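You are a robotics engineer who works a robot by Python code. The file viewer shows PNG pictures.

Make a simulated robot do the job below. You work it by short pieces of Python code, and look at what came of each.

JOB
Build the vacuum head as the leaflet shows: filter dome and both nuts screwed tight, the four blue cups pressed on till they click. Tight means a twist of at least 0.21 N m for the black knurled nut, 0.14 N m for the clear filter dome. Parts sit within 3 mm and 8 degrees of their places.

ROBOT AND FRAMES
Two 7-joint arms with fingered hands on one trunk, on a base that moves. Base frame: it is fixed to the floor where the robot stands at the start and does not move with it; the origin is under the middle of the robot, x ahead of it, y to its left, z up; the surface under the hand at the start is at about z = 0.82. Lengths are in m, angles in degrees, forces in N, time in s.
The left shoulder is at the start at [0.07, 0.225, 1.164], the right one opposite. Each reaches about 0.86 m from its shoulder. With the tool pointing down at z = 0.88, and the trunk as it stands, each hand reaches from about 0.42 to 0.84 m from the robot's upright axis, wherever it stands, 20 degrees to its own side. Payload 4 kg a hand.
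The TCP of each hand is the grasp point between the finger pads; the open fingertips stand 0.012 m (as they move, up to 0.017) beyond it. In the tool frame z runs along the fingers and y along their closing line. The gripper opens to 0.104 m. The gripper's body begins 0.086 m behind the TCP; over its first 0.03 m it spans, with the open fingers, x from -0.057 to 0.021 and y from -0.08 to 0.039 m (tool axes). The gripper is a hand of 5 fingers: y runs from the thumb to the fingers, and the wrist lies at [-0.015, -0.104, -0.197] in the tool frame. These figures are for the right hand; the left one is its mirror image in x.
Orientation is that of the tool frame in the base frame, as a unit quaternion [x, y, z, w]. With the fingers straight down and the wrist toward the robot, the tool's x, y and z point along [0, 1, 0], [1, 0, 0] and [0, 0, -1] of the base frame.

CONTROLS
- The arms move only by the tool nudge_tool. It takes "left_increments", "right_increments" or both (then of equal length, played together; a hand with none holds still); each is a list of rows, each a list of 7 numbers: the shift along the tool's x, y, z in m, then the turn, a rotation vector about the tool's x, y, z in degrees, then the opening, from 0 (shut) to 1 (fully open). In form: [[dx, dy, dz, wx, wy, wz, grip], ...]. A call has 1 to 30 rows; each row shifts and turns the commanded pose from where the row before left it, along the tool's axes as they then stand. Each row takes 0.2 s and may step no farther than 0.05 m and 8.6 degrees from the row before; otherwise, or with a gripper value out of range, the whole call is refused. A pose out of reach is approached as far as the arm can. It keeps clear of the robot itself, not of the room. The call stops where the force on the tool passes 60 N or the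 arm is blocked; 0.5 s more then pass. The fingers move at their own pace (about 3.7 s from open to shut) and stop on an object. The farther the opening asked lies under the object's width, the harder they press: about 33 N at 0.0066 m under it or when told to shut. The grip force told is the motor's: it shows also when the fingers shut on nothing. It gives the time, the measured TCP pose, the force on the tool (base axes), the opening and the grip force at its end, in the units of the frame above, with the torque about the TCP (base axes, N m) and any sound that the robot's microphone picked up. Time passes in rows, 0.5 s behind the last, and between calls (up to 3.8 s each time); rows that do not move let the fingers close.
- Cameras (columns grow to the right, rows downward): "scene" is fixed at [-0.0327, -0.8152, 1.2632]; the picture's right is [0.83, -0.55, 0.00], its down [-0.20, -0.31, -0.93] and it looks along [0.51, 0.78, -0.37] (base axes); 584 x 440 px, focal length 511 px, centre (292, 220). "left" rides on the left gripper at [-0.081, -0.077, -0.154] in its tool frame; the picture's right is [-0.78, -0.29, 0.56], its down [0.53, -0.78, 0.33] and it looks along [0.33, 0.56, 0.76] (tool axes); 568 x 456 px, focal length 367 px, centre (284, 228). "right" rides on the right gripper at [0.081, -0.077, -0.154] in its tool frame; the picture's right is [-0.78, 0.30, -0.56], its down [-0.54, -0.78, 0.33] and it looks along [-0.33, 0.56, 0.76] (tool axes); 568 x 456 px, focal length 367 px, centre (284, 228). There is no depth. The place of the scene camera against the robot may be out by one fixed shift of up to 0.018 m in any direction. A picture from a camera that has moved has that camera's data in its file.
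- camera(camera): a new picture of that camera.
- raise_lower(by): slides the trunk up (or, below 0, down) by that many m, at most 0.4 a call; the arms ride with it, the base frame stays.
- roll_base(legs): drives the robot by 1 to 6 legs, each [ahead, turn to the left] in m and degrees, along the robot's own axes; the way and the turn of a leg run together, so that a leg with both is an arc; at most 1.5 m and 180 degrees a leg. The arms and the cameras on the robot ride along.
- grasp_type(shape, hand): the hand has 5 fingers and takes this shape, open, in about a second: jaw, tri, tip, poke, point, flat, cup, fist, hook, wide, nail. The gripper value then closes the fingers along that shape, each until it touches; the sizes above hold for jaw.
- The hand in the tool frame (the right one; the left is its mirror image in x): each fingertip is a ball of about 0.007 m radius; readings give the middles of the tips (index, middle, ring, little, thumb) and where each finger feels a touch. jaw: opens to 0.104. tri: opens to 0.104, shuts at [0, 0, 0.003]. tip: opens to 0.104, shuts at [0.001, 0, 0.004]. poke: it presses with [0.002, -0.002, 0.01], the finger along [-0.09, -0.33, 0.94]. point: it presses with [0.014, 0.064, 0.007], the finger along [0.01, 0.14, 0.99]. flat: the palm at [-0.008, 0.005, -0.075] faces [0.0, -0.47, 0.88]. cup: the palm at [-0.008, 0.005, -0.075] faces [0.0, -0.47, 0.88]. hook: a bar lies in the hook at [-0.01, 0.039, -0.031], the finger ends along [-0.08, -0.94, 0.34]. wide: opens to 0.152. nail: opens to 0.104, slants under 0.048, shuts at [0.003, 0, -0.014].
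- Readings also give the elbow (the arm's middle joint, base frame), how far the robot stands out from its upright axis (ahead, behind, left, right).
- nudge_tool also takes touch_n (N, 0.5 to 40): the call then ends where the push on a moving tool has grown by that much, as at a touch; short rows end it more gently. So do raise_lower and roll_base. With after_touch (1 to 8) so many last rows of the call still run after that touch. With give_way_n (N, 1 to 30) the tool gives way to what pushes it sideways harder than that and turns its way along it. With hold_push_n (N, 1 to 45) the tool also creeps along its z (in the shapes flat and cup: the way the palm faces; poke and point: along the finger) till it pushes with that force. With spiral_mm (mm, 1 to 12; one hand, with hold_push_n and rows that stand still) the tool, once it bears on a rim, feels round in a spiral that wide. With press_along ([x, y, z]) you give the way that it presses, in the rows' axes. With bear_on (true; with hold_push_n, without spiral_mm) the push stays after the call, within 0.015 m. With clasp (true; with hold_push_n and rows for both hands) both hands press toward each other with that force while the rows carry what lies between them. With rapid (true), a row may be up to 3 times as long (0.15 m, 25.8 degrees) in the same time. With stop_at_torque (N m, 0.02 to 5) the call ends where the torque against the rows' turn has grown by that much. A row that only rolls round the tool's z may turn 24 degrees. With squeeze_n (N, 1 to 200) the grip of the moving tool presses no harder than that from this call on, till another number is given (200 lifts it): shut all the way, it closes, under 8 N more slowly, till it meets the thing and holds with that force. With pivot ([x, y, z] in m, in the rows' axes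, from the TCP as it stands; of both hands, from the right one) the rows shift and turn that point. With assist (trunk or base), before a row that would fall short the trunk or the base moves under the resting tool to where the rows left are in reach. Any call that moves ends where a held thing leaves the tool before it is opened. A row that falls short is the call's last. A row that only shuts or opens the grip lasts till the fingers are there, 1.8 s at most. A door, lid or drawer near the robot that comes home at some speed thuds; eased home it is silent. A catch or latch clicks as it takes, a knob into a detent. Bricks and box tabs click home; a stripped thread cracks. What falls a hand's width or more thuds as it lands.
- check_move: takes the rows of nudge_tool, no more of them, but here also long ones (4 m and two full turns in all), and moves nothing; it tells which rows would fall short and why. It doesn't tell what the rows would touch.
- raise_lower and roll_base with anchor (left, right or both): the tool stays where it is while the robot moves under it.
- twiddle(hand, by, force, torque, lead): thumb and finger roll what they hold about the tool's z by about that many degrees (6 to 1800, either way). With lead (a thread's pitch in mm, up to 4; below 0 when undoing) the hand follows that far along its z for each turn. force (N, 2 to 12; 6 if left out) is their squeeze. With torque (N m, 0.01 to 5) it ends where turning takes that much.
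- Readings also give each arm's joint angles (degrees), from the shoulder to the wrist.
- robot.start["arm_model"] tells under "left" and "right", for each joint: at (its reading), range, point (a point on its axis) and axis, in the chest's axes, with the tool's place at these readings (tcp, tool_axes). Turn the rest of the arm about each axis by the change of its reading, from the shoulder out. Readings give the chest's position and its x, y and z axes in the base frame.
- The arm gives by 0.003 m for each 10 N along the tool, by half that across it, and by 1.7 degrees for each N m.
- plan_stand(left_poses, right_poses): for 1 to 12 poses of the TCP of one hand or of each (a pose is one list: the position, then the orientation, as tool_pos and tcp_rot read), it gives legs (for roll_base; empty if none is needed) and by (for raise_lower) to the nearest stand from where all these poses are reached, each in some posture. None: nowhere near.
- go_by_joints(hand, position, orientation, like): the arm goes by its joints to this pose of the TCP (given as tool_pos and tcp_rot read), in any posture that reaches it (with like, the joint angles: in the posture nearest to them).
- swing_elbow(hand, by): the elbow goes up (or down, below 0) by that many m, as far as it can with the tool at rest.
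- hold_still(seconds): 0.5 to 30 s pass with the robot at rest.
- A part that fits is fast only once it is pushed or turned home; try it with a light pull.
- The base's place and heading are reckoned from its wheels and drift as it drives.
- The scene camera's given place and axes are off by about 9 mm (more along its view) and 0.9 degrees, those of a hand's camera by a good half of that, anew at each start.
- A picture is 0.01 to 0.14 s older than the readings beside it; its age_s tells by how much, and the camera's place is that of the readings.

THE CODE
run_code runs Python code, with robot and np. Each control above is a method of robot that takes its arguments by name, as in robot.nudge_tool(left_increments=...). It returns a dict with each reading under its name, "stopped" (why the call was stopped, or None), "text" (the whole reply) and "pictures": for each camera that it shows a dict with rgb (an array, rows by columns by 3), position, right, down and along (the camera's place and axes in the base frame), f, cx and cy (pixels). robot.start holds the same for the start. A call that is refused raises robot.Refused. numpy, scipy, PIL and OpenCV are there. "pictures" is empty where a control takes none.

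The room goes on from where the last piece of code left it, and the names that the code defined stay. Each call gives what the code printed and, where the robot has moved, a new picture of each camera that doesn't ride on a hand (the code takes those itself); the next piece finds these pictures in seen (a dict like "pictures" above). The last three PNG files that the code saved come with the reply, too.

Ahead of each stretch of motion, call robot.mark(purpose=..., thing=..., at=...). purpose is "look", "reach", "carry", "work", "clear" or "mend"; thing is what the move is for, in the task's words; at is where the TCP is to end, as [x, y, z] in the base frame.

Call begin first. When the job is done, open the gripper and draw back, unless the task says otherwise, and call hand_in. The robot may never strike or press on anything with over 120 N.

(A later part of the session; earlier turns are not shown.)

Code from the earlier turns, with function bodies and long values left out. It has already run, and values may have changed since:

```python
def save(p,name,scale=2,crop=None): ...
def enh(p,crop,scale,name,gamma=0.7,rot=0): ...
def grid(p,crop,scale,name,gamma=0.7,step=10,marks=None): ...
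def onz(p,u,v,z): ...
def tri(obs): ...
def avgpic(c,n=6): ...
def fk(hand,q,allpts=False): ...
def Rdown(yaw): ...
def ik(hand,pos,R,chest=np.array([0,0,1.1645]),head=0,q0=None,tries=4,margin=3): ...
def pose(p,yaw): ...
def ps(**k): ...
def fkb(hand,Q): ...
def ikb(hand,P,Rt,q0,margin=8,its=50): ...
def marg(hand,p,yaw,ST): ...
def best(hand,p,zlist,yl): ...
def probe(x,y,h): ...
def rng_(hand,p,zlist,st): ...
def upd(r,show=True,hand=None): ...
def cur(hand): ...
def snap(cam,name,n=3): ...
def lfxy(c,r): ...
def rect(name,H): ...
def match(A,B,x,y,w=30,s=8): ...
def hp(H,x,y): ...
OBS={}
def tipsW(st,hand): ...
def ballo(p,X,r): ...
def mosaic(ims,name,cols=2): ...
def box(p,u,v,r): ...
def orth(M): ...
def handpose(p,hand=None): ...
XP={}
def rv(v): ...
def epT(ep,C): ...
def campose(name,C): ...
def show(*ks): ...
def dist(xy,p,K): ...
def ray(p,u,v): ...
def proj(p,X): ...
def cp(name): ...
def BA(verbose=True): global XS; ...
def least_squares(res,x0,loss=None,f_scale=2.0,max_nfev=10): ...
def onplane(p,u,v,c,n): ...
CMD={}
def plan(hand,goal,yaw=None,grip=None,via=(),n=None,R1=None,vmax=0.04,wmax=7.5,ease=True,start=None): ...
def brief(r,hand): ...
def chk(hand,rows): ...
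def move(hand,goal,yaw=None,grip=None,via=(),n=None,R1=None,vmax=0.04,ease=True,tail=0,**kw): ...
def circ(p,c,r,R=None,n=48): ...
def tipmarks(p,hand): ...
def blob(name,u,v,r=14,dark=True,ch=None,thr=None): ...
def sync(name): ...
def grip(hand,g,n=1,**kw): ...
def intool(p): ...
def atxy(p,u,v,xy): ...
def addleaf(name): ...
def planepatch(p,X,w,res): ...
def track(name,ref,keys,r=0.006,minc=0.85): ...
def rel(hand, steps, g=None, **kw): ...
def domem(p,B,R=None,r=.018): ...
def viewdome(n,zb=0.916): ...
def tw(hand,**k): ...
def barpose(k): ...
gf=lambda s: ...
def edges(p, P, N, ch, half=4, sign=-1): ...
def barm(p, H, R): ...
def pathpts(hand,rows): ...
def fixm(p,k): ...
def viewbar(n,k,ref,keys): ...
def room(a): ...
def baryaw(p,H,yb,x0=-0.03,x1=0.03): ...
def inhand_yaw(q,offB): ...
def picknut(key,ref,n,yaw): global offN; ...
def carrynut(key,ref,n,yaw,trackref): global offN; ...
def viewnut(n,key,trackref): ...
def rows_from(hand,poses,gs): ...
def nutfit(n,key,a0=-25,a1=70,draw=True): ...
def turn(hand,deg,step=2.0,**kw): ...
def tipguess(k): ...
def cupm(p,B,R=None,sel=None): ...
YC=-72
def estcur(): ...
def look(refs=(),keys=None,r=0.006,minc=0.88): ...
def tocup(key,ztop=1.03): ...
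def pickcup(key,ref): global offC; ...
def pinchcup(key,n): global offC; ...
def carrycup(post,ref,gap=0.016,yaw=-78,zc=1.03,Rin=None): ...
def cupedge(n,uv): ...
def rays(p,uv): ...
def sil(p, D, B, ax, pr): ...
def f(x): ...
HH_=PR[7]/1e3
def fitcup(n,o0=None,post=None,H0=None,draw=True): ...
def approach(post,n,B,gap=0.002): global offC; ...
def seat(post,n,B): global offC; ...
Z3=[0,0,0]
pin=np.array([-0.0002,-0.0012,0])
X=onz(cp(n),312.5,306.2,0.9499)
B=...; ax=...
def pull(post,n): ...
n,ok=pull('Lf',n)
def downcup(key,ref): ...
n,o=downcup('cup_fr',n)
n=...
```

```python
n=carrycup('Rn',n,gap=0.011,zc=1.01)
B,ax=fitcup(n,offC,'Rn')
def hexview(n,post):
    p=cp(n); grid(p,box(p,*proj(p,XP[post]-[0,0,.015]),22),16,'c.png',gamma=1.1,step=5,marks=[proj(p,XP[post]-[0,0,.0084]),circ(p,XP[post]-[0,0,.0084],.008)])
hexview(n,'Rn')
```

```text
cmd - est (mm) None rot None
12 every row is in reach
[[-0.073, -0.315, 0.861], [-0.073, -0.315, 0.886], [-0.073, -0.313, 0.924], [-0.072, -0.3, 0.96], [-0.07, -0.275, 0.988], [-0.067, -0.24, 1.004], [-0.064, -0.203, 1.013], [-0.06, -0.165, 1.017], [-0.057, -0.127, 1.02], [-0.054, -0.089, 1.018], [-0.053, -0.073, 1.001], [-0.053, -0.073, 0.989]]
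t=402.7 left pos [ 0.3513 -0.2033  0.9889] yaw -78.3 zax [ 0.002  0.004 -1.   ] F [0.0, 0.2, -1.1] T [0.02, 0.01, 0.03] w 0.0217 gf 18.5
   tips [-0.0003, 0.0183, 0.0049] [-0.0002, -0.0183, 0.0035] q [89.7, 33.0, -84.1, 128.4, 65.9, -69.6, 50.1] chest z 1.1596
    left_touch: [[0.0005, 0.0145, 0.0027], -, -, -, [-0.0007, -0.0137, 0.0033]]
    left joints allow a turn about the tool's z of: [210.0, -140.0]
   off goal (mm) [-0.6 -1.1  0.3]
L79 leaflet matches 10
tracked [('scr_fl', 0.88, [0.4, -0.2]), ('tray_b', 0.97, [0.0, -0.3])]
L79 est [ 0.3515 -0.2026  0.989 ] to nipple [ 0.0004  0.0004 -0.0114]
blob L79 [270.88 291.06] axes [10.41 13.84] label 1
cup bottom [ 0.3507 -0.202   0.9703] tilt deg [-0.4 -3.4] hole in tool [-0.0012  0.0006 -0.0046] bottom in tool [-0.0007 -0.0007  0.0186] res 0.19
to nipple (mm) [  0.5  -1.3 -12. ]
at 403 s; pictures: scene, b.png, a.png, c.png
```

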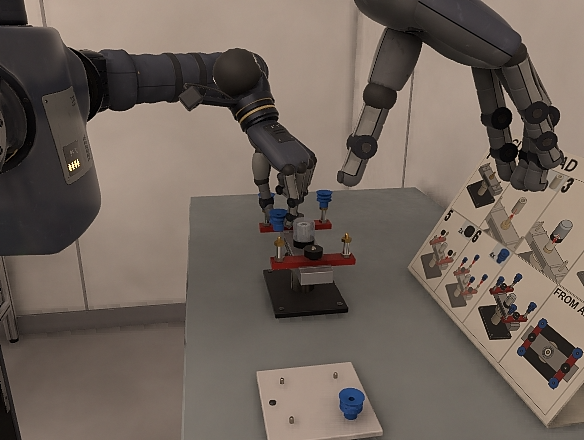

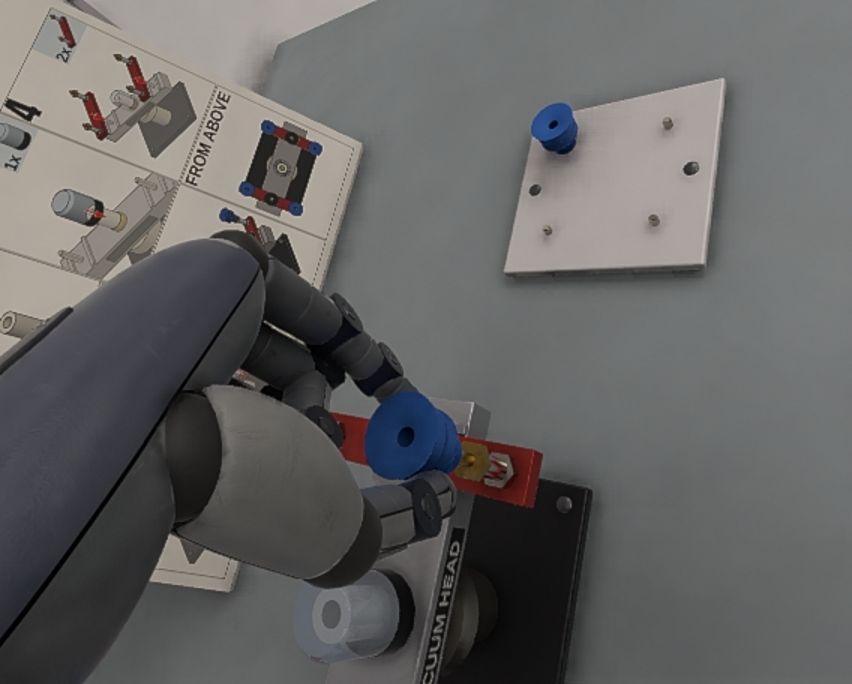

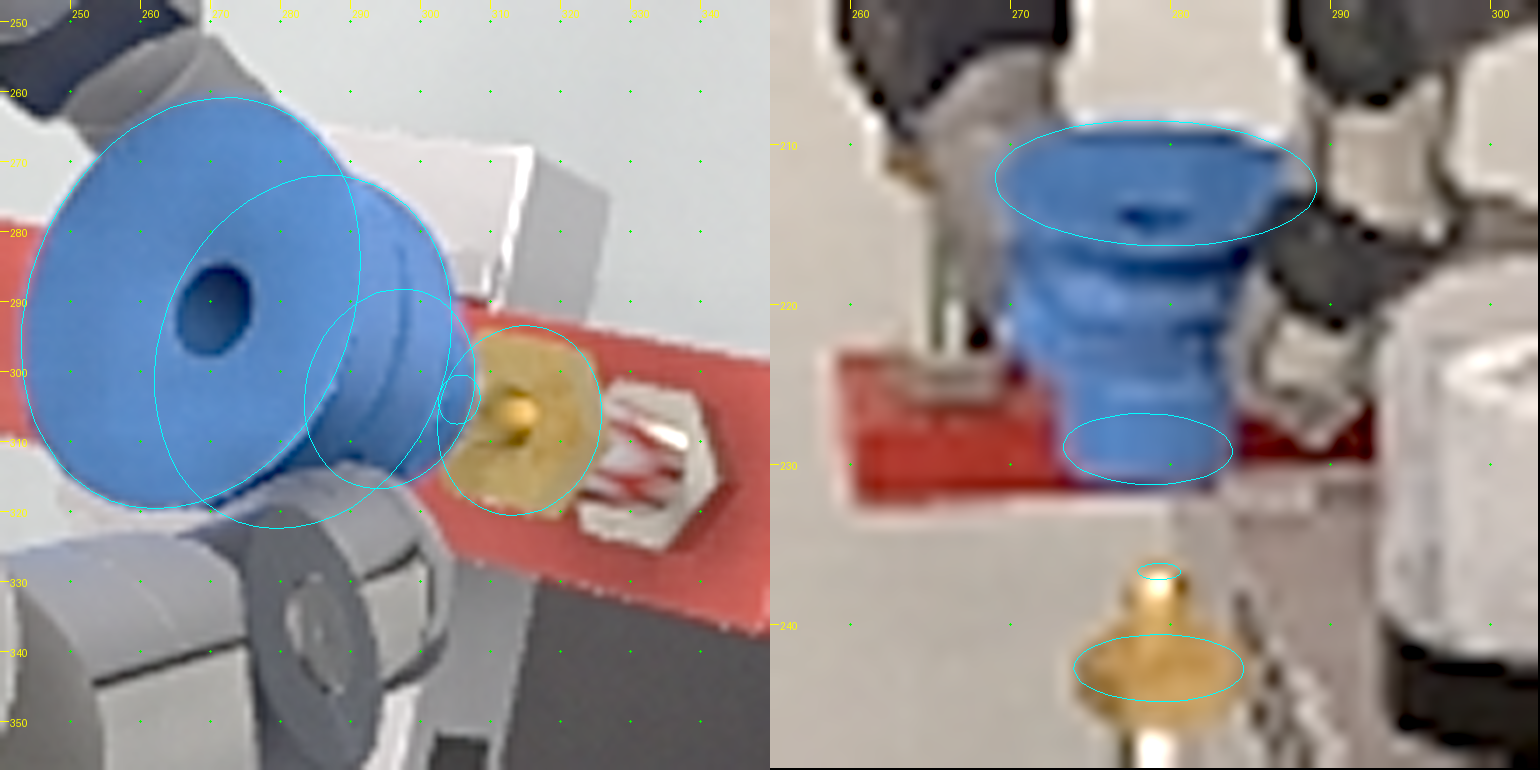

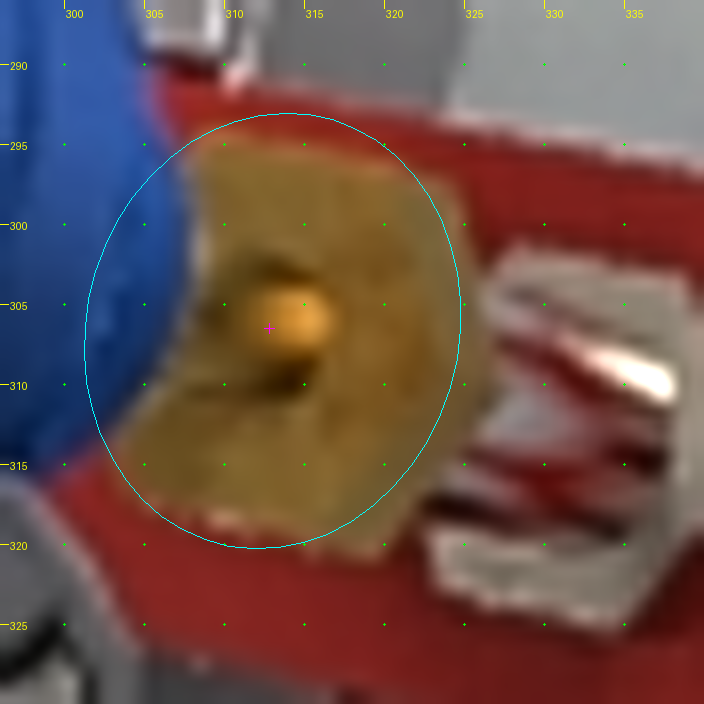

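```python
X=onz(cp(n),312.4,306.9,0.9499); RN=XP['Rn'].copy(); RN[:2]=X[:2]; XP['Rn_']=RN; print(RN-XP['Rn'])
def approach2(post,n,B,ax,gap=0.002,gain=0.6):
    global offC
    sync(n); p=cp(n); offC=p['R'].T@(B+ax*HH_-p['t']); bot=p['R'].T@(B-p['t'])
    w=np.cross(ax,[0,0,1.]); R1=rv(w)@p['R'] if np.degrees(np.linalg.norm(w))>1.8 else p['R']
    d=XP[post]-B; tgt=B+[gain*d[0],gain*d[1],d[2]+gap]
    move('left',tgt-R1@bot,R1=R1,n=4)
    n2=look([n]); BA(0); return (n2,)+fitcup(n2,offC,post)
n,B,ax=approach2('Rn_',n,B,ax,gap=0.003)
```

```text
[0.0003 0.0001 0.    ]
cmd - est (mm) [ 0.4  0.4 -0.4] rot [-0.19  0.05 -0.11]
t=404.0 left pos [ 0.3514 -0.2021  0.9804] yaw -78.1 zax [-0.008 -0.055 -0.998] F [-0.5, -0.3, 0.1] T [-0.02, 0.02, 0.03] w 0.0217 gf 17.4
   tips [-0.0003, 0.0183, 0.0049] [-0.0002, -0.0183, 0.0035] q [86.9, 35.6, -84.4, 130.6, 61.2, -66.4, 51.0] chest z 1.1596
    left_touch: [[0.0, 0.0137, 0.003], -, -, -, [-0.0011, -0.0137, 0.0029]]
    left joints allow a turn about the tool's z of: [210.0, -120.0]
   off goal (mm) [-0.8  0.1  0.5]
L80 leaflet matches 10
tracked [('scr_fl', 0.98, [-0.5, -0.8]), ('tray_b', 0.99, [-0.3, -0.9])]
blob L80 [270.82 291.11] axes [10.44 13.87] label 1
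cup bottom [ 0.3507 -0.2011  0.962 ] tilt deg [-0.3 -0.2] hole in tool [-0.0012  0.0005 -0.0047] bottom in tool [-0.0006 -0.0008  0.0185] res 0.22
to nipple (mm) [ 0.8 -2.  -3.7]
at 404 s; pictures: scene, a.png
```

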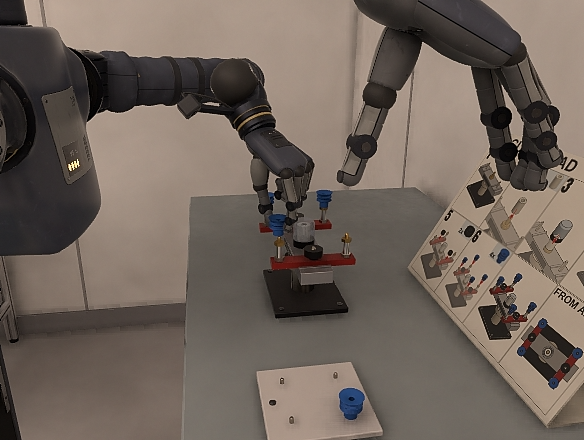

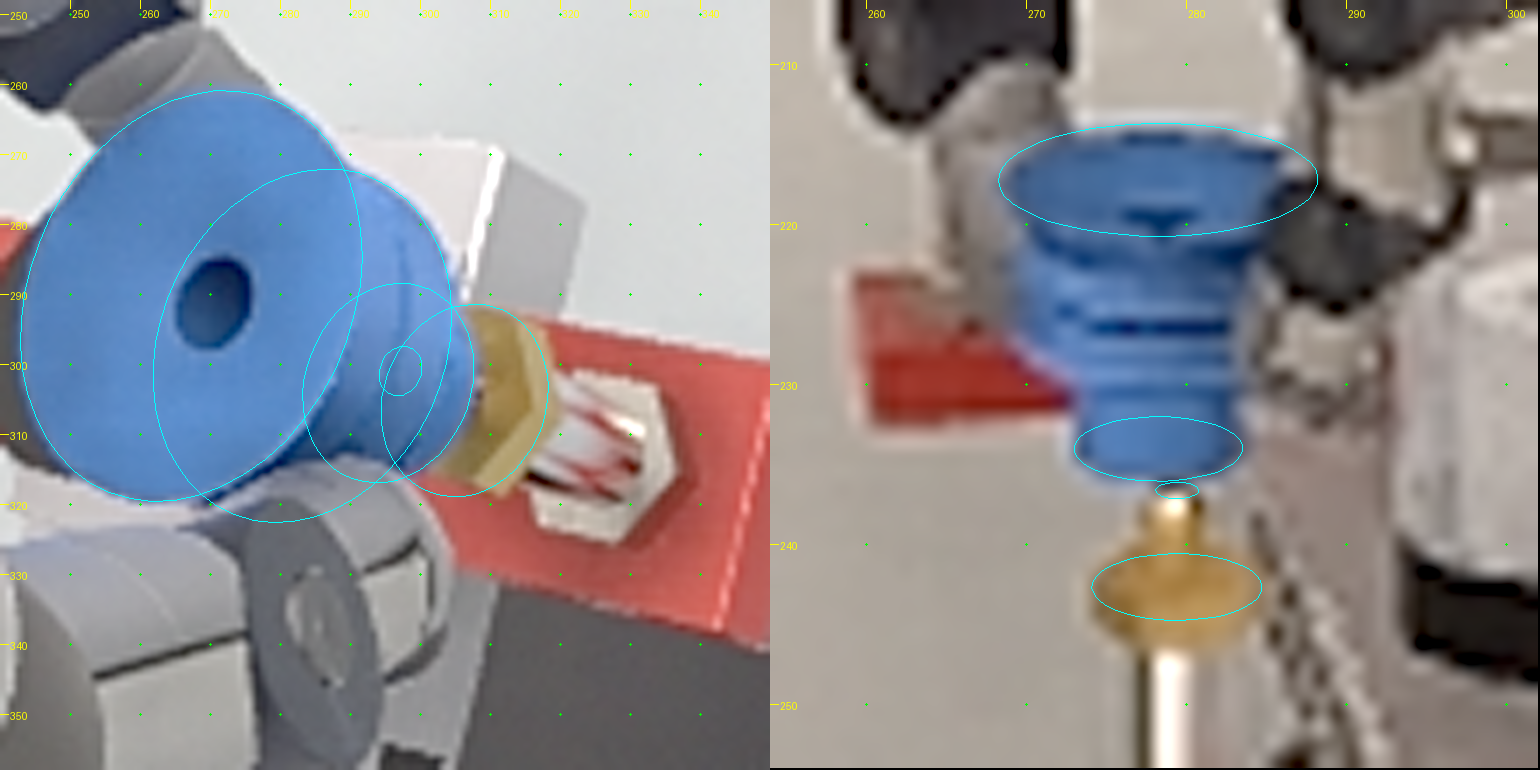

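```python
robot.mark(purpose='work',thing='blue cup',at=[float(RN[0]),float(RN[1]),0.968])
n,B,ax=seat('Rn_',n,B+[0.0001,-0.0002,0])
```

```text
cmd - est (mm) [ 0.6 -1.5 -0.6] rot [-0.01 -0.07 -0.06]
t=407.4 left pos [ 0.3516 -0.2027  0.9697] yaw -78.1 zax [-0.008 -0.055 -0.998] F [-0.7, -1.4, 0.3] T [0.02, 0.01, 0.0] w 0.0216 gf 18.1
   tips [-0.0003, 0.0183, 0.0049] [0.0015, -0.0176, 0.0026] q [85.4, 35.3, -85.2, 130.2, 59.2, -65.9, 51.2] chest z 1.1596
    left_touch: [[-0.0003, 0.0142, 0.0032], -, -, -, [-0.0002, -0.013, 0.0025]]
    left joints allow a turn about the tool's z of: [210.0, -120.0]
    heard: snap
    stopped in row 15 (left hand): the force on the tool changed by as much as was asked; the commanded pose now lies on the row's line, as far along as the tool got
   STOPPED: stopped in row 15 (left hand): the force on the tool changed by as much as was asked; the commanded pose now lies on the row's line, as far along as the tool got
L81 leaflet matches 10
tracked [('scr_fl', 0.98, [0.5, 0.9]), ('tray_b', 0.99, [0.3, 0.8])]
blob L81 [270.04 291.71] axes [10.54 14.02] label 1
cup bottom [ 0.3512 -0.203   0.9507] tilt deg [0.3 0.5] hole in tool [-0.0007  0.0004 -0.0048] bottom in tool [-0.0004 -0.0007  0.0185] res 0.25
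to nipple (mm) [ 0.3 -0.1  7.6]
at 407 s; pictures: scene, a.png
```

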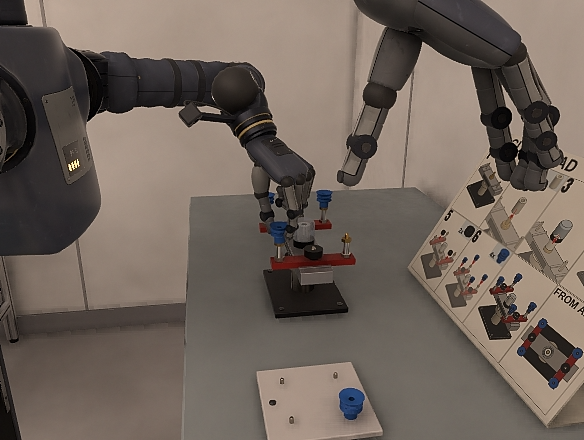

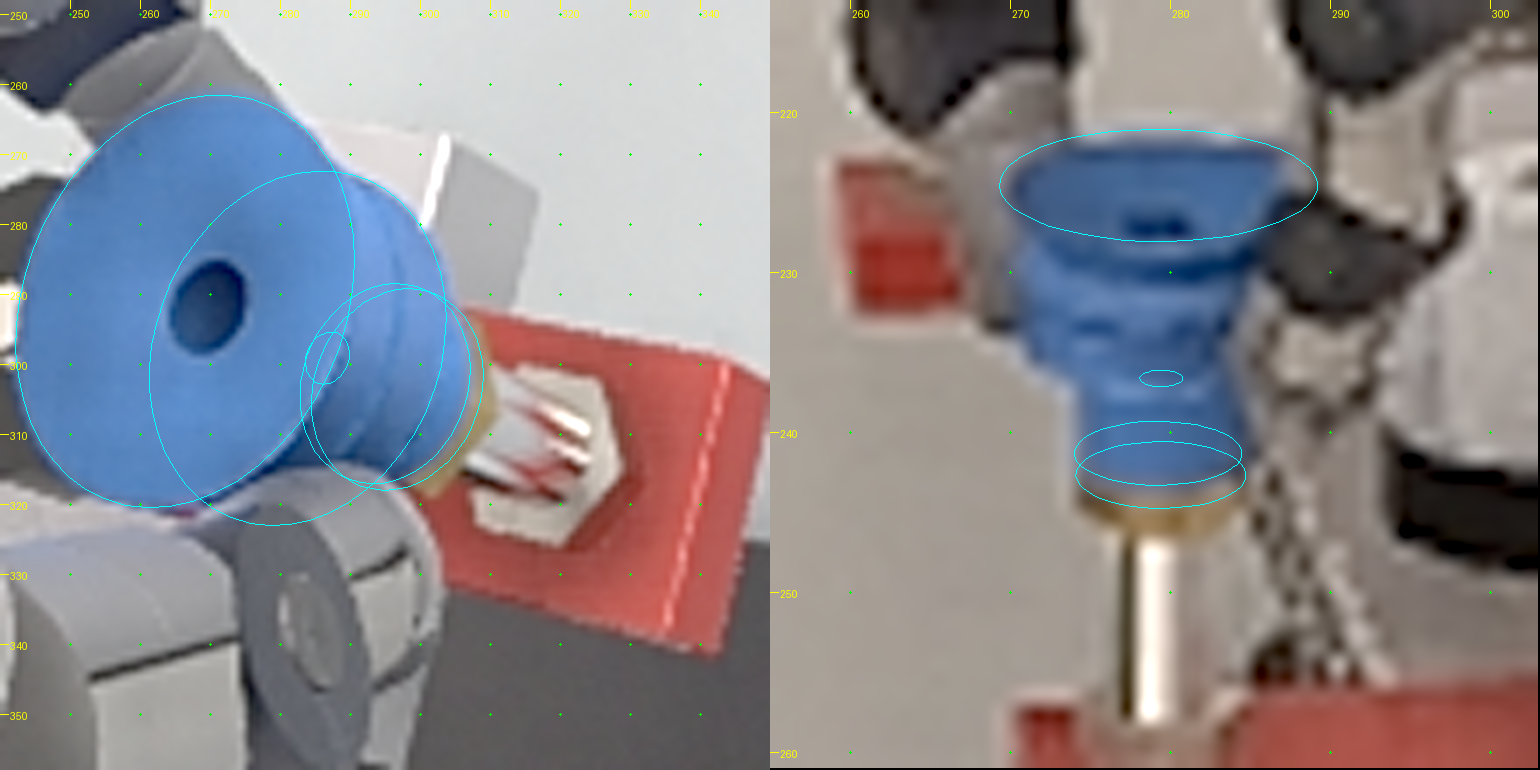

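```python
n,ok=pull('Rn_',n); print(ok)
if ok:
    robot.mark(purpose='clear',thing='blue cup',at=[0.352,-0.203,1.02]); grip('left',0.44)
    n=tocup('cup_br',1.06)
```

```text
t=408.2 left pos [ 0.3515 -0.2026  0.9701] yaw -78.0 zax [-0.008 -0.055 -0.998] F [-0.4, -0.8, -4.4] T [0.0, 0.0, 0.02] w 0.0216 gf 17.7
   tips [-0.0003, 0.0183, 0.0049] [0.0015, -0.0176, 0.0026] q [85.5, 35.3, -85.2, 130.3, 59.2, -66.0, 51.2] chest z 1.1595
    left_mean force: [0.34, -1.22, -3.93]
    left_touch: [[-0.0003, 0.0138, 0.0034], -, -, -, [0.0004, -0.0133, 0.003]]
    right_mean force: [-0.12, -0.71, 0.24]
    left joints allow a turn about the tool's z of: [210.0, -120.0]
L82 leaflet matches 9
tracked [('scr_fl', 0.99, [0.3, 0.4]), ('tray_b', 1.0, [0.5, 0.2])]
blob L82 [270.48 291.77] axes [10.46 13.98] label 1
cup bottom [ 0.3512 -0.2031  0.9506] tilt deg [0.1 0.7] hole in tool [-0.0007  0.0004 -0.0043] bottom in tool [-0.0003 -0.0006  0.0189] res 0.25
to nipple (mm) [ 0.3 -0.   7.7]
True
t=410.8 left pos [ 0.3511 -0.2026  0.9699] yaw -78.0 zax [-0.006 -0.057 -0.998] F [-0.2, -0.4, -0.1] T [0.01, 0.02, -0.02] w 0.0452 gf 0.0
   tips [0.0002, 0.0301, 0.0042] [0.0002, -0.0309, 0.0027] q [85.4, 35.2, -85.2, 130.3, 59.1, -66.0, 51.2] chest z 1.1596
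    left_mean force: [0.5, -0.08, 0.0]
    right_mean force: [-0.15, -0.29, -0.22]
    left joints allow a turn about the tool's z of: [210.0, -120.0]
12 every row is in reach
[[-0.053, -0.073, 0.983], [-0.053, -0.073, 1.01], [-0.049, -0.094, 1.04], [-0.041, -0.133, 1.041], [-0.033, -0.171, 1.033], [-0.026, -0.209, 1.023], [-0.018, -0.245, 1.008], [-0.012, -0.278, 0.986], [-0.007, -0.3, 0.954], [-0.005, -0.31, 0.915], [-0.005, -0.314, 0.889]]
t=413.7 left pos [ 0.2945 -0.445   0.8782] yaw -72.5 zax [-0.004  0.001 -1.   ] F [0.9, -0.3, -0.3] T [-0.01, -0.01, -0.03] w 0.0452 gf 0.0
   tips [0.0002, 0.0301, 0.0042] [0.0002, -0.0309, 0.0027] q [78.8, -10.8, -93.0, 78.2, 50.3, -62.4, 54.0] chest z 1.1587
    left joints allow a turn about the tool's z of: [70.0, -30.0]
   off goal (mm) [-2.4 -0.9  2.2]
L83 leaflet matches 0
tracked [('cup_br', 0.96, [-0.1, 0.5])]
blob L83 [299.59 307.75] axes [10.24 12.32] label 1
L83 [ 0.2954 -0.4447  0.8779] hole in tool [ 0.0015 -0.0013  0.026 ]
at 414 s; pictures: scene, b.png, a.png
```

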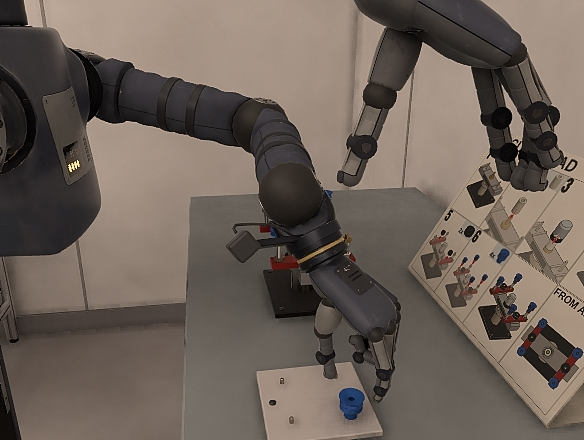

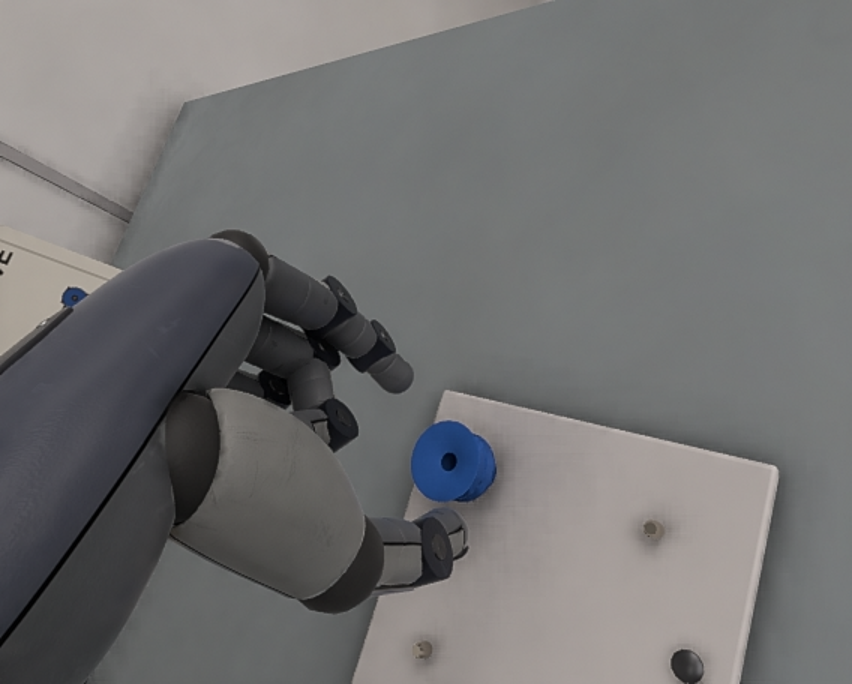

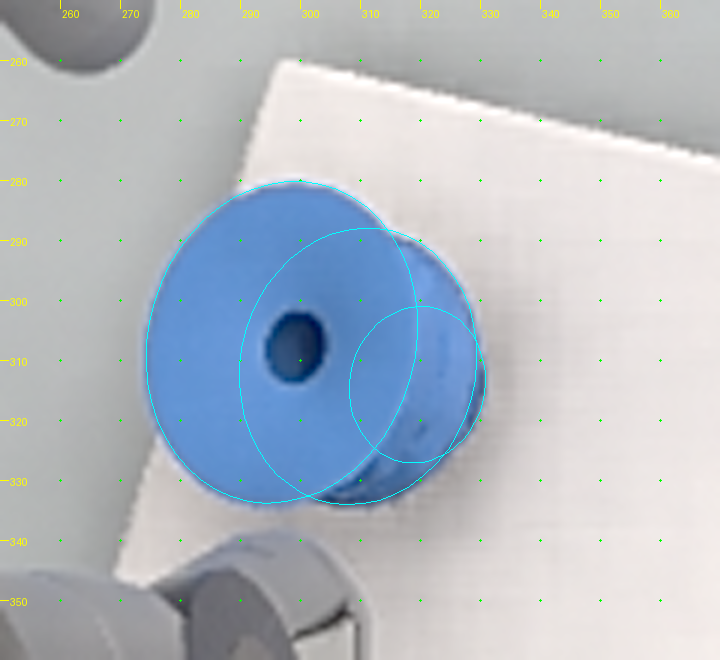

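```python
pin=np.array([-0.0002,-0.0006,0])
n,o=downcup('cup_br',n)
if np.abs(o-pin-[0,0,-0.0032]).max()<0.0035: n=pinchcup('cup_br',n)
```

```text
cmd - est (mm) [ 1.4  0.6 -1.9] rot [-0.03 -0.22  0.19]
t=414.8 left pos [ 0.2955 -0.4433  0.8486] yaw -72.5 zax [ 0.003 -0.01  -1.   ] F [0.0, -0.7, -0.4] T [0.0, 0.0, -0.03] w 0.0452 gf 0.1
   tips [0.0002, 0.0301, 0.0042] [0.0002, -0.0309, 0.0027] q [73.1, -10.6, -92.3, 77.1, 44.6, -62.0, 52.7] chest z 1.1592
    left joints allow a turn about the tool's z of: [70.0, -30.0]
   off goal (mm) [-0.7  0.7 -0. ]
L84 leaflet matches 0
tracked [('cup_br', 0.98, [0.5, -0.1])]
blob L84 [270.59 294.42] axes [10.64 13.86] label 1
hole in tool [-0.0002 -0.0004 -0.0037]
t=417.1 left pos [ 0.2955 -0.4435  0.8485] yaw -72.5 zax [ 0.003 -0.01  -1.   ] F [-0.2, 0.0, -0.4] T [0.01, 0.01, 0.03] w 0.0224 gf 18.5
   tips [-0.0003, 0.0154, 0.0042] [0.0, -0.0208, 0.0028] q [73.1, -10.6, -92.3, 77.1, 44.6, -62.0, 52.7] chest z 1.1592
    left_mean force: [-0.01, 0.01, 0.14]
    left_touch: [[0.0007, 0.0123, 0.0032], -, -, -, [-0.0011, -0.0152, 0.0019]]
    right_mean force: [0.05, -0.18, 0.08]
    left joints allow a turn about the tool's z of: [70.0, -30.0]
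L85 leaflet matches 0
tracked []
blob L85 [269.79 297.37] axes [10.99 14.18] label 1
was [-0.0004 -0.0006 -0.0037] offC [ 0.0009 -0.0016 -0.0037]
at 417 s; pictures: scene, a.png
```

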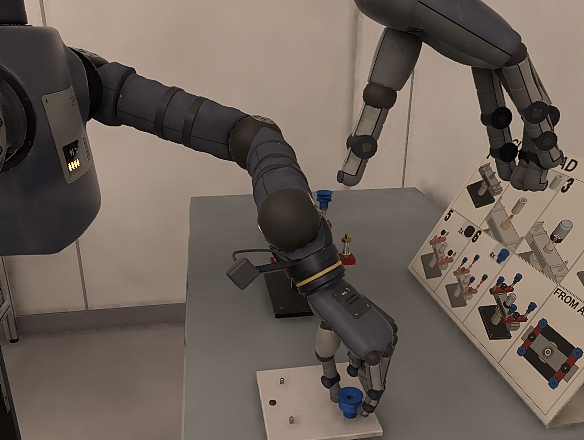

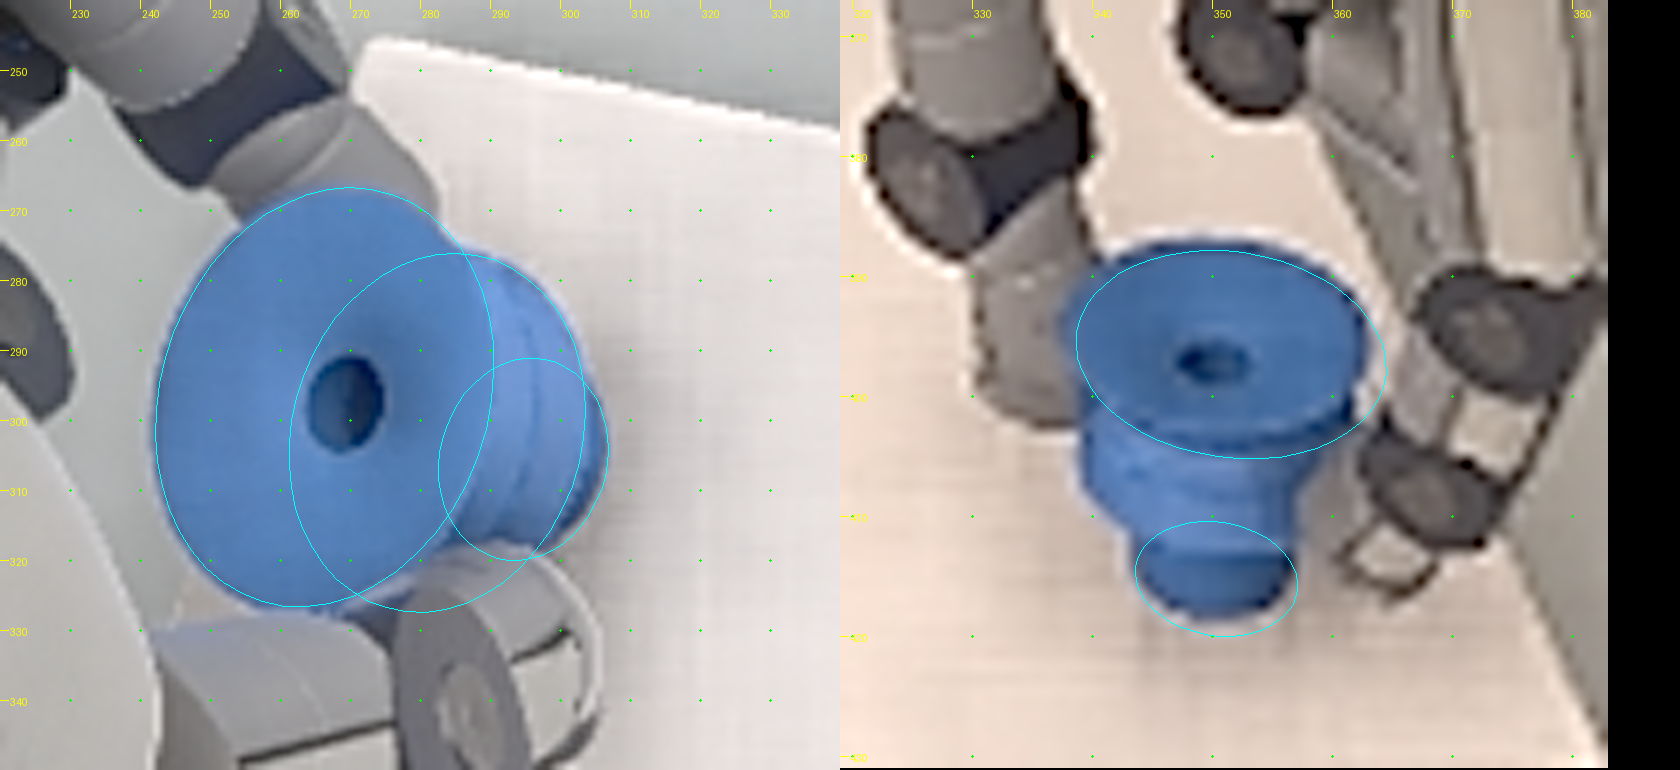

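```python
n=carrycup('Rf',n,gap=0.011,zc=1.01)
B,ax=fitcup(n,offC,'Rf'); hexview(n,'Rf')
```

```text
cmd - est (mm) None rot None
12 every row is in reach
[[-0.004, -0.315, 0.861], [-0.004, -0.315, 0.887], [-0.004, -0.313, 0.925], [-0.001, -0.3, 0.961], [0.005, -0.275, 0.989], [0.013, -0.241, 1.004], [0.021, -0.205, 1.013], [0.03, -0.168, 1.017], [0.039, -0.131, 1.02], [0.048, -0.094, 1.018], [0.051, -0.077, 1.001], [0.051, -0.077, 0.989]]
t=419.9 left pos [ 0.4434 -0.2503  0.9876] yaw -78.2 zax [-0.001  0.006 -1.   ] F [0.0, 0.3, -0.7] T [0.01, -0.01, 0.03] w 0.0224 gf 17.8
   tips [-0.0003, 0.0154, 0.0042] [0.0, -0.0208, 0.0028] q [86.1, 30.4, -80.7, 107.9, 71.3, -65.7, 30.3] chest z 1.1593
    left_touch: [[-0.0002, 0.0118, 0.0031], -, -, -, [-0.0007, -0.0154, 0.0022]]
    left joints allow a turn about the tool's z of: [180.0, -170.0]
   off goal (mm) [-1.5 -1.5 -1.1]
L86 leaflet matches 14
tracked [('tray_b', 0.97, [-0.2, 0.6])]
L86 est [ 0.4437 -0.2501  0.9882] to nipple [ 0.0012  0.0012 -0.0105]
blob L86 [269.78 297.34] axes [11.15 14.11] label 1
cup bottom [ 0.4433 -0.2486  0.9698] tilt deg [0.8 1.6] hole in tool [ 0.0004 -0.0022 -0.0049] bottom in tool [-0.0001 -0.0014  0.0184] res 0.16
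to nipple (mm) [  2.1   1.5 -11.7]
at 420 s; pictures: scene, b.png, a.png, c.png
```

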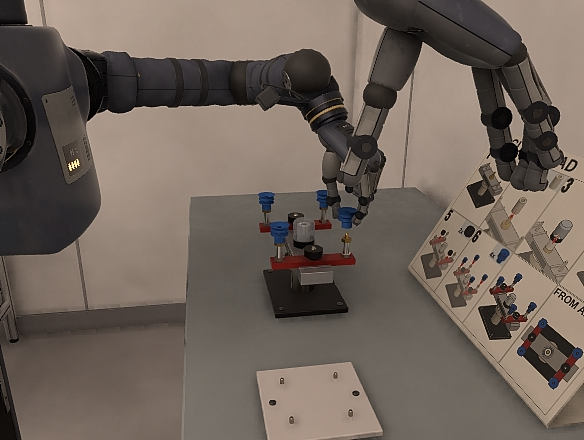

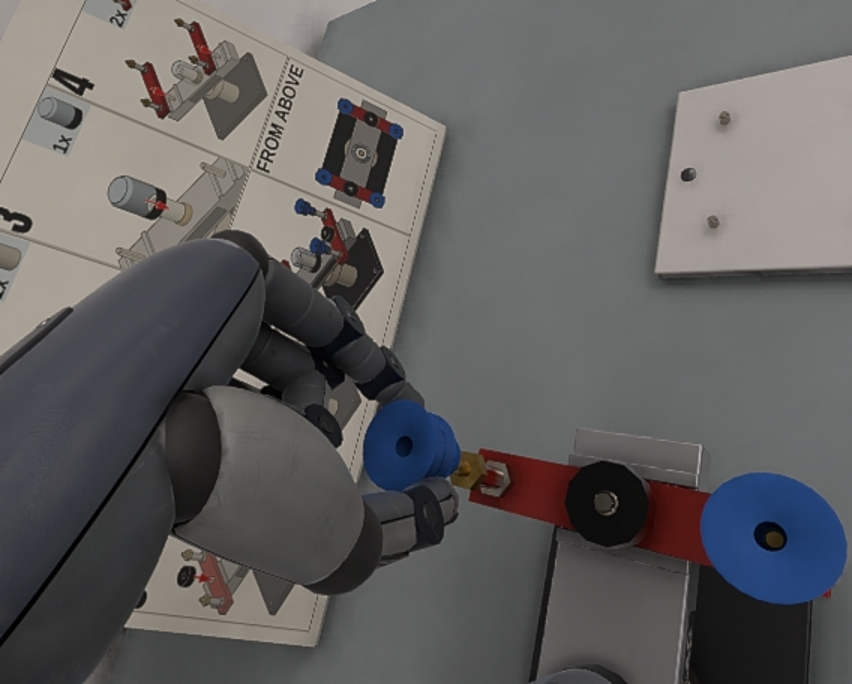

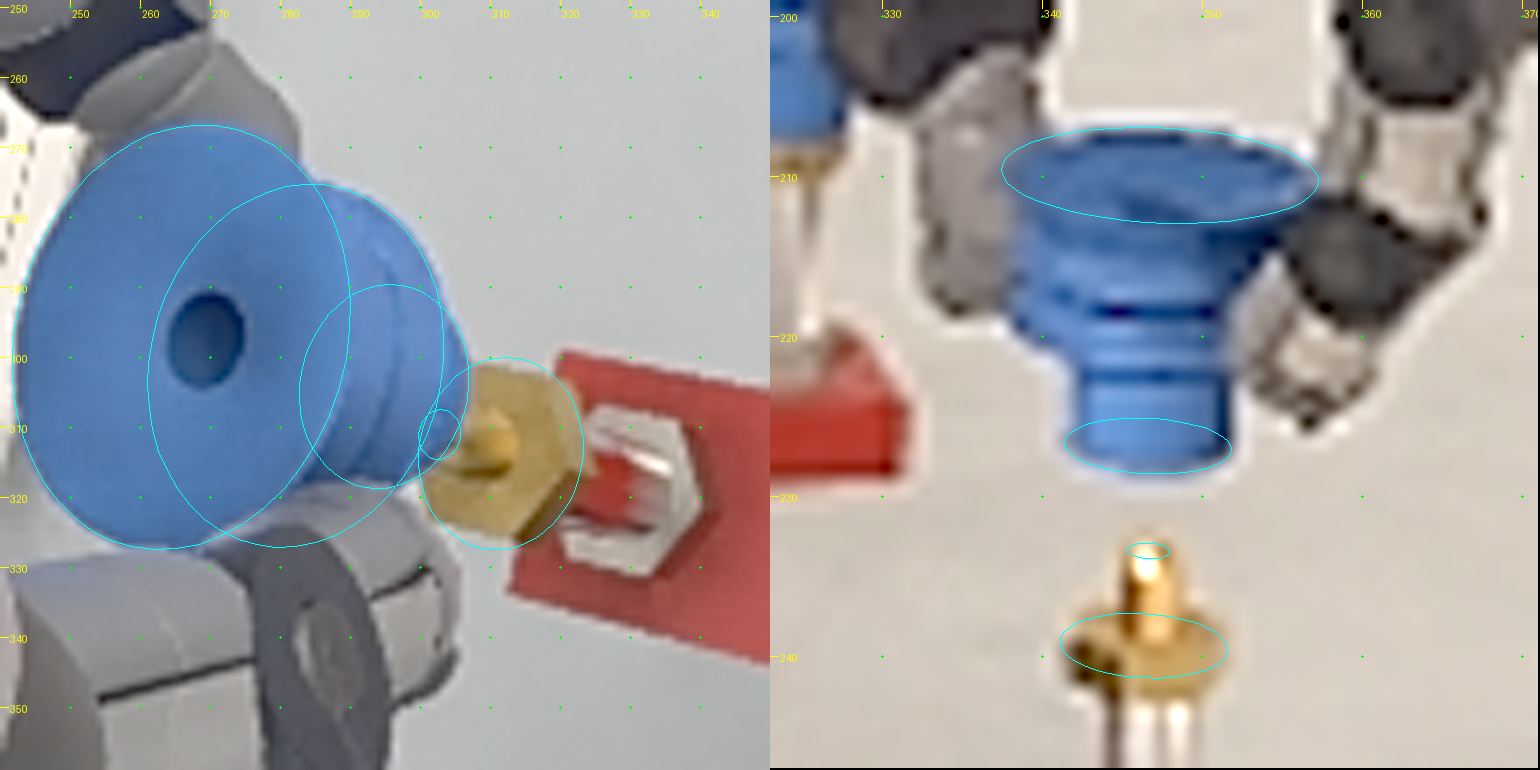

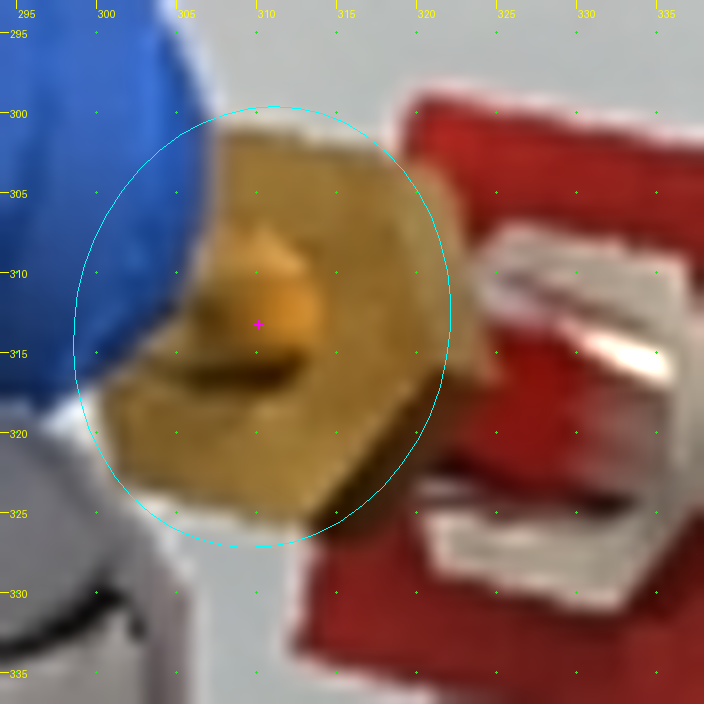

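```python
X=onz(cp(n),309.6,313.0,0.9499); RF=XP['Rf'].copy(); RF[:2]=X[:2]; XP['Rf_']=RF; print(RF-XP['Rf'])
d=RF-B; n,B,ax=approach('Rf_',n,B+[0.2*d[0],0.2*d[1],0])
if np.linalg.norm((RF-B)[:2])<0.0025 and np.degrees(np.linalg.norm(ax[:2]))<4:
    robot.mark(purpose='work',thing='blue cup',at=[float(RF[0]),float(RF[1]),0.968])
    n,B,ax=seat('Rf_',n,B)
```

```text
[ 0.0002 -0.0002  0.    ]
cmd - est (mm) [1.2 1.3 0.5] rot [-0.39  0.02 -0.09]
t=421.0 left pos [ 0.4464 -0.2497  0.9797] yaw -78.2 zax [ 0.001  0.006 -1.   ] F [0.4, -0.6, 0.2] T [-0.01, 0.0, 0.01] w 0.0225 gf 17.6
   tips [-0.0003, 0.0154, 0.0042] [0.0, -0.0208, 0.0028] q [85.2, 30.7, -81.1, 107.7, 70.4, -65.0, 29.9] chest z 1.1593
    left_touch: [[0.0, 0.0114, 0.0033], -, -, -, [-0.0012, -0.0158, 0.0017]]
    left joints allow a turn about the tool's z of: [180.0, -170.0]
L87 leaflet matches 14
tracked [('tray_b', 0.99, [0.5, -1.0])]
blob L87 [269.81 297.3 ] axes [11.14 14.12] label 1
cup bottom [ 0.4468 -0.2477  0.9612] tilt deg [0.7 1.9] hole in tool [ 0.0005 -0.0021 -0.0048] bottom in tool [-0.     -0.0012  0.0184] res 0.19
to nipple (mm) [-1.1  0.5 -3.1]
cmd - est (mm) None rot None
t=424.2 left pos [ 0.4438 -0.249   0.9685] yaw -78.2 zax [-0.001  0.006 -1.   ] F [1.2, -0.2, -0.7] T [0.01, 0.0, -0.06] w 0.021 gf 18.0
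   tips [0.0, 0.0168, 0.0039] [0.0002, -0.0193, 0.0021] q [84.4, 31.0, -82.4, 108.1, 69.1, -63.7, 30.4] chest z 1.1608
    left_touch: [[0.0004, 0.0135, 0.004], -, -, -, [-0.0018, -0.0153, 0.0018]]
    left joints allow a turn about the tool's z of: [180.0, -170.0]
    heard: snap
    stopped in row 13 (left hand): the force on the tool changed by as much as was asked; the commanded pose now lies on the row's line, as far along as the tool got
   STOPPED: stopped in row 13 (left hand): the force on the tool changed by as much as was asked; the commanded pose now lies on the row's line, as far along as the tool got
L88 leaflet matches 14
tracked [('tray_b', 0.99, [-0.8, 0.2])]
blob L88 [268.97 295.15] axes [10.69 13.99] label 1
cup bottom [ 0.4454 -0.2472  0.9503] tilt deg [0.1 0.4] hole in tool [ 0.0005 -0.0009 -0.0049] bottom in tool [ 0.0003 -0.0006  0.0184] res 0.17
to nipple (mm) [ 0.3 -0.   7.8]
at 424 s; pictures: scene, a.png
```

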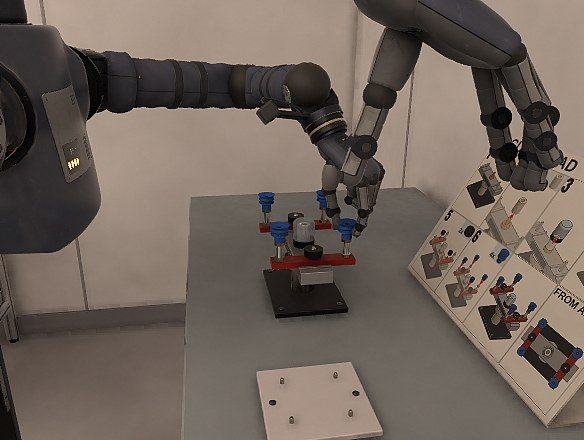

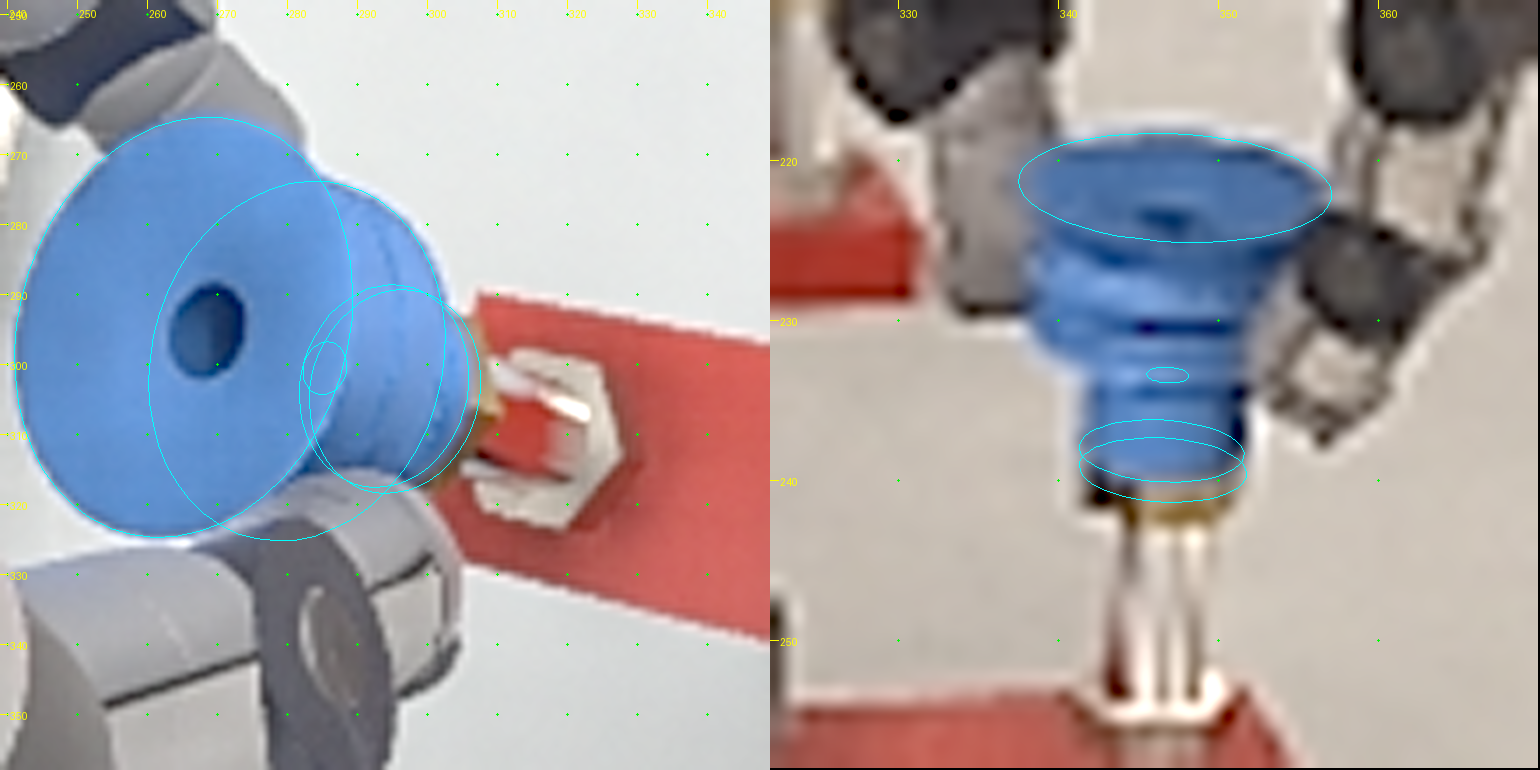

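```python
p0=estcur()
robot.mark(purpose='work',thing='blue cup',at=[float(x) for x in p0])
n,ok=pull('Rf_',n); print(n,ok)
p0=estcur(); print(p0)
rows,_=plan('left',[0.52,-0.05,1.10],-78,1.0,via=[[p0[0],p0[1],1.08]]); print(len(rows)); print(chk('left',rows))
```

```text
t=425.1 left pos [ 0.444  -0.2489  0.9689] yaw -78.2 zax [-0.001  0.008 -1.   ] F [0.6, 0.3, -3.2] T [0.01, 0.0, -0.01] w 0.0211 gf 17.6
   tips [0.0, 0.0168, 0.0039] [-0.0008, -0.0185, 0.0026] q [84.5, 31.0, -82.3, 108.1, 69.2, -63.8, 30.4] chest z 1.1607
    left_mean force: [0.8, -0.2, -3.82]
    left_touch: [[-0.0005, 0.0129, 0.0032], -, -, -, [-0.0009, -0.0146, 0.002]]
    right_mean force: [0.02, -0.43, -0.47]
    left joints allow a turn about the tool's z of: [180.0, -170.0]
L89 leaflet matches 14
tracked [('tray_b', 1.0, [-0.5, 0.4])]
blob L89 [269.73 295.04] axes [10.76 13.93] label 1
cup bottom [ 0.4452 -0.2471  0.9505] tilt deg [ 0.5 -0.1] hole in tool [ 0.0003 -0.0009 -0.0046] bottom in tool [ 0.     -0.0008  0.0187] res 0.16
to nipple (mm) [ 0.4 -0.2  7.6]
L89 True
[ 0.4447 -0.2478  0.9689]
10
every row is in reach
left fingertips at the last pose, as now bent (base frame): [[0.524, -0.067, 1.097], [0.528, -0.047, 1.16], [0.545, -0.041, 1.166], [0.556, -0.038, 1.172], [0.516, -0.032, 1.099]]
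at 425 s; pictures: scene
```

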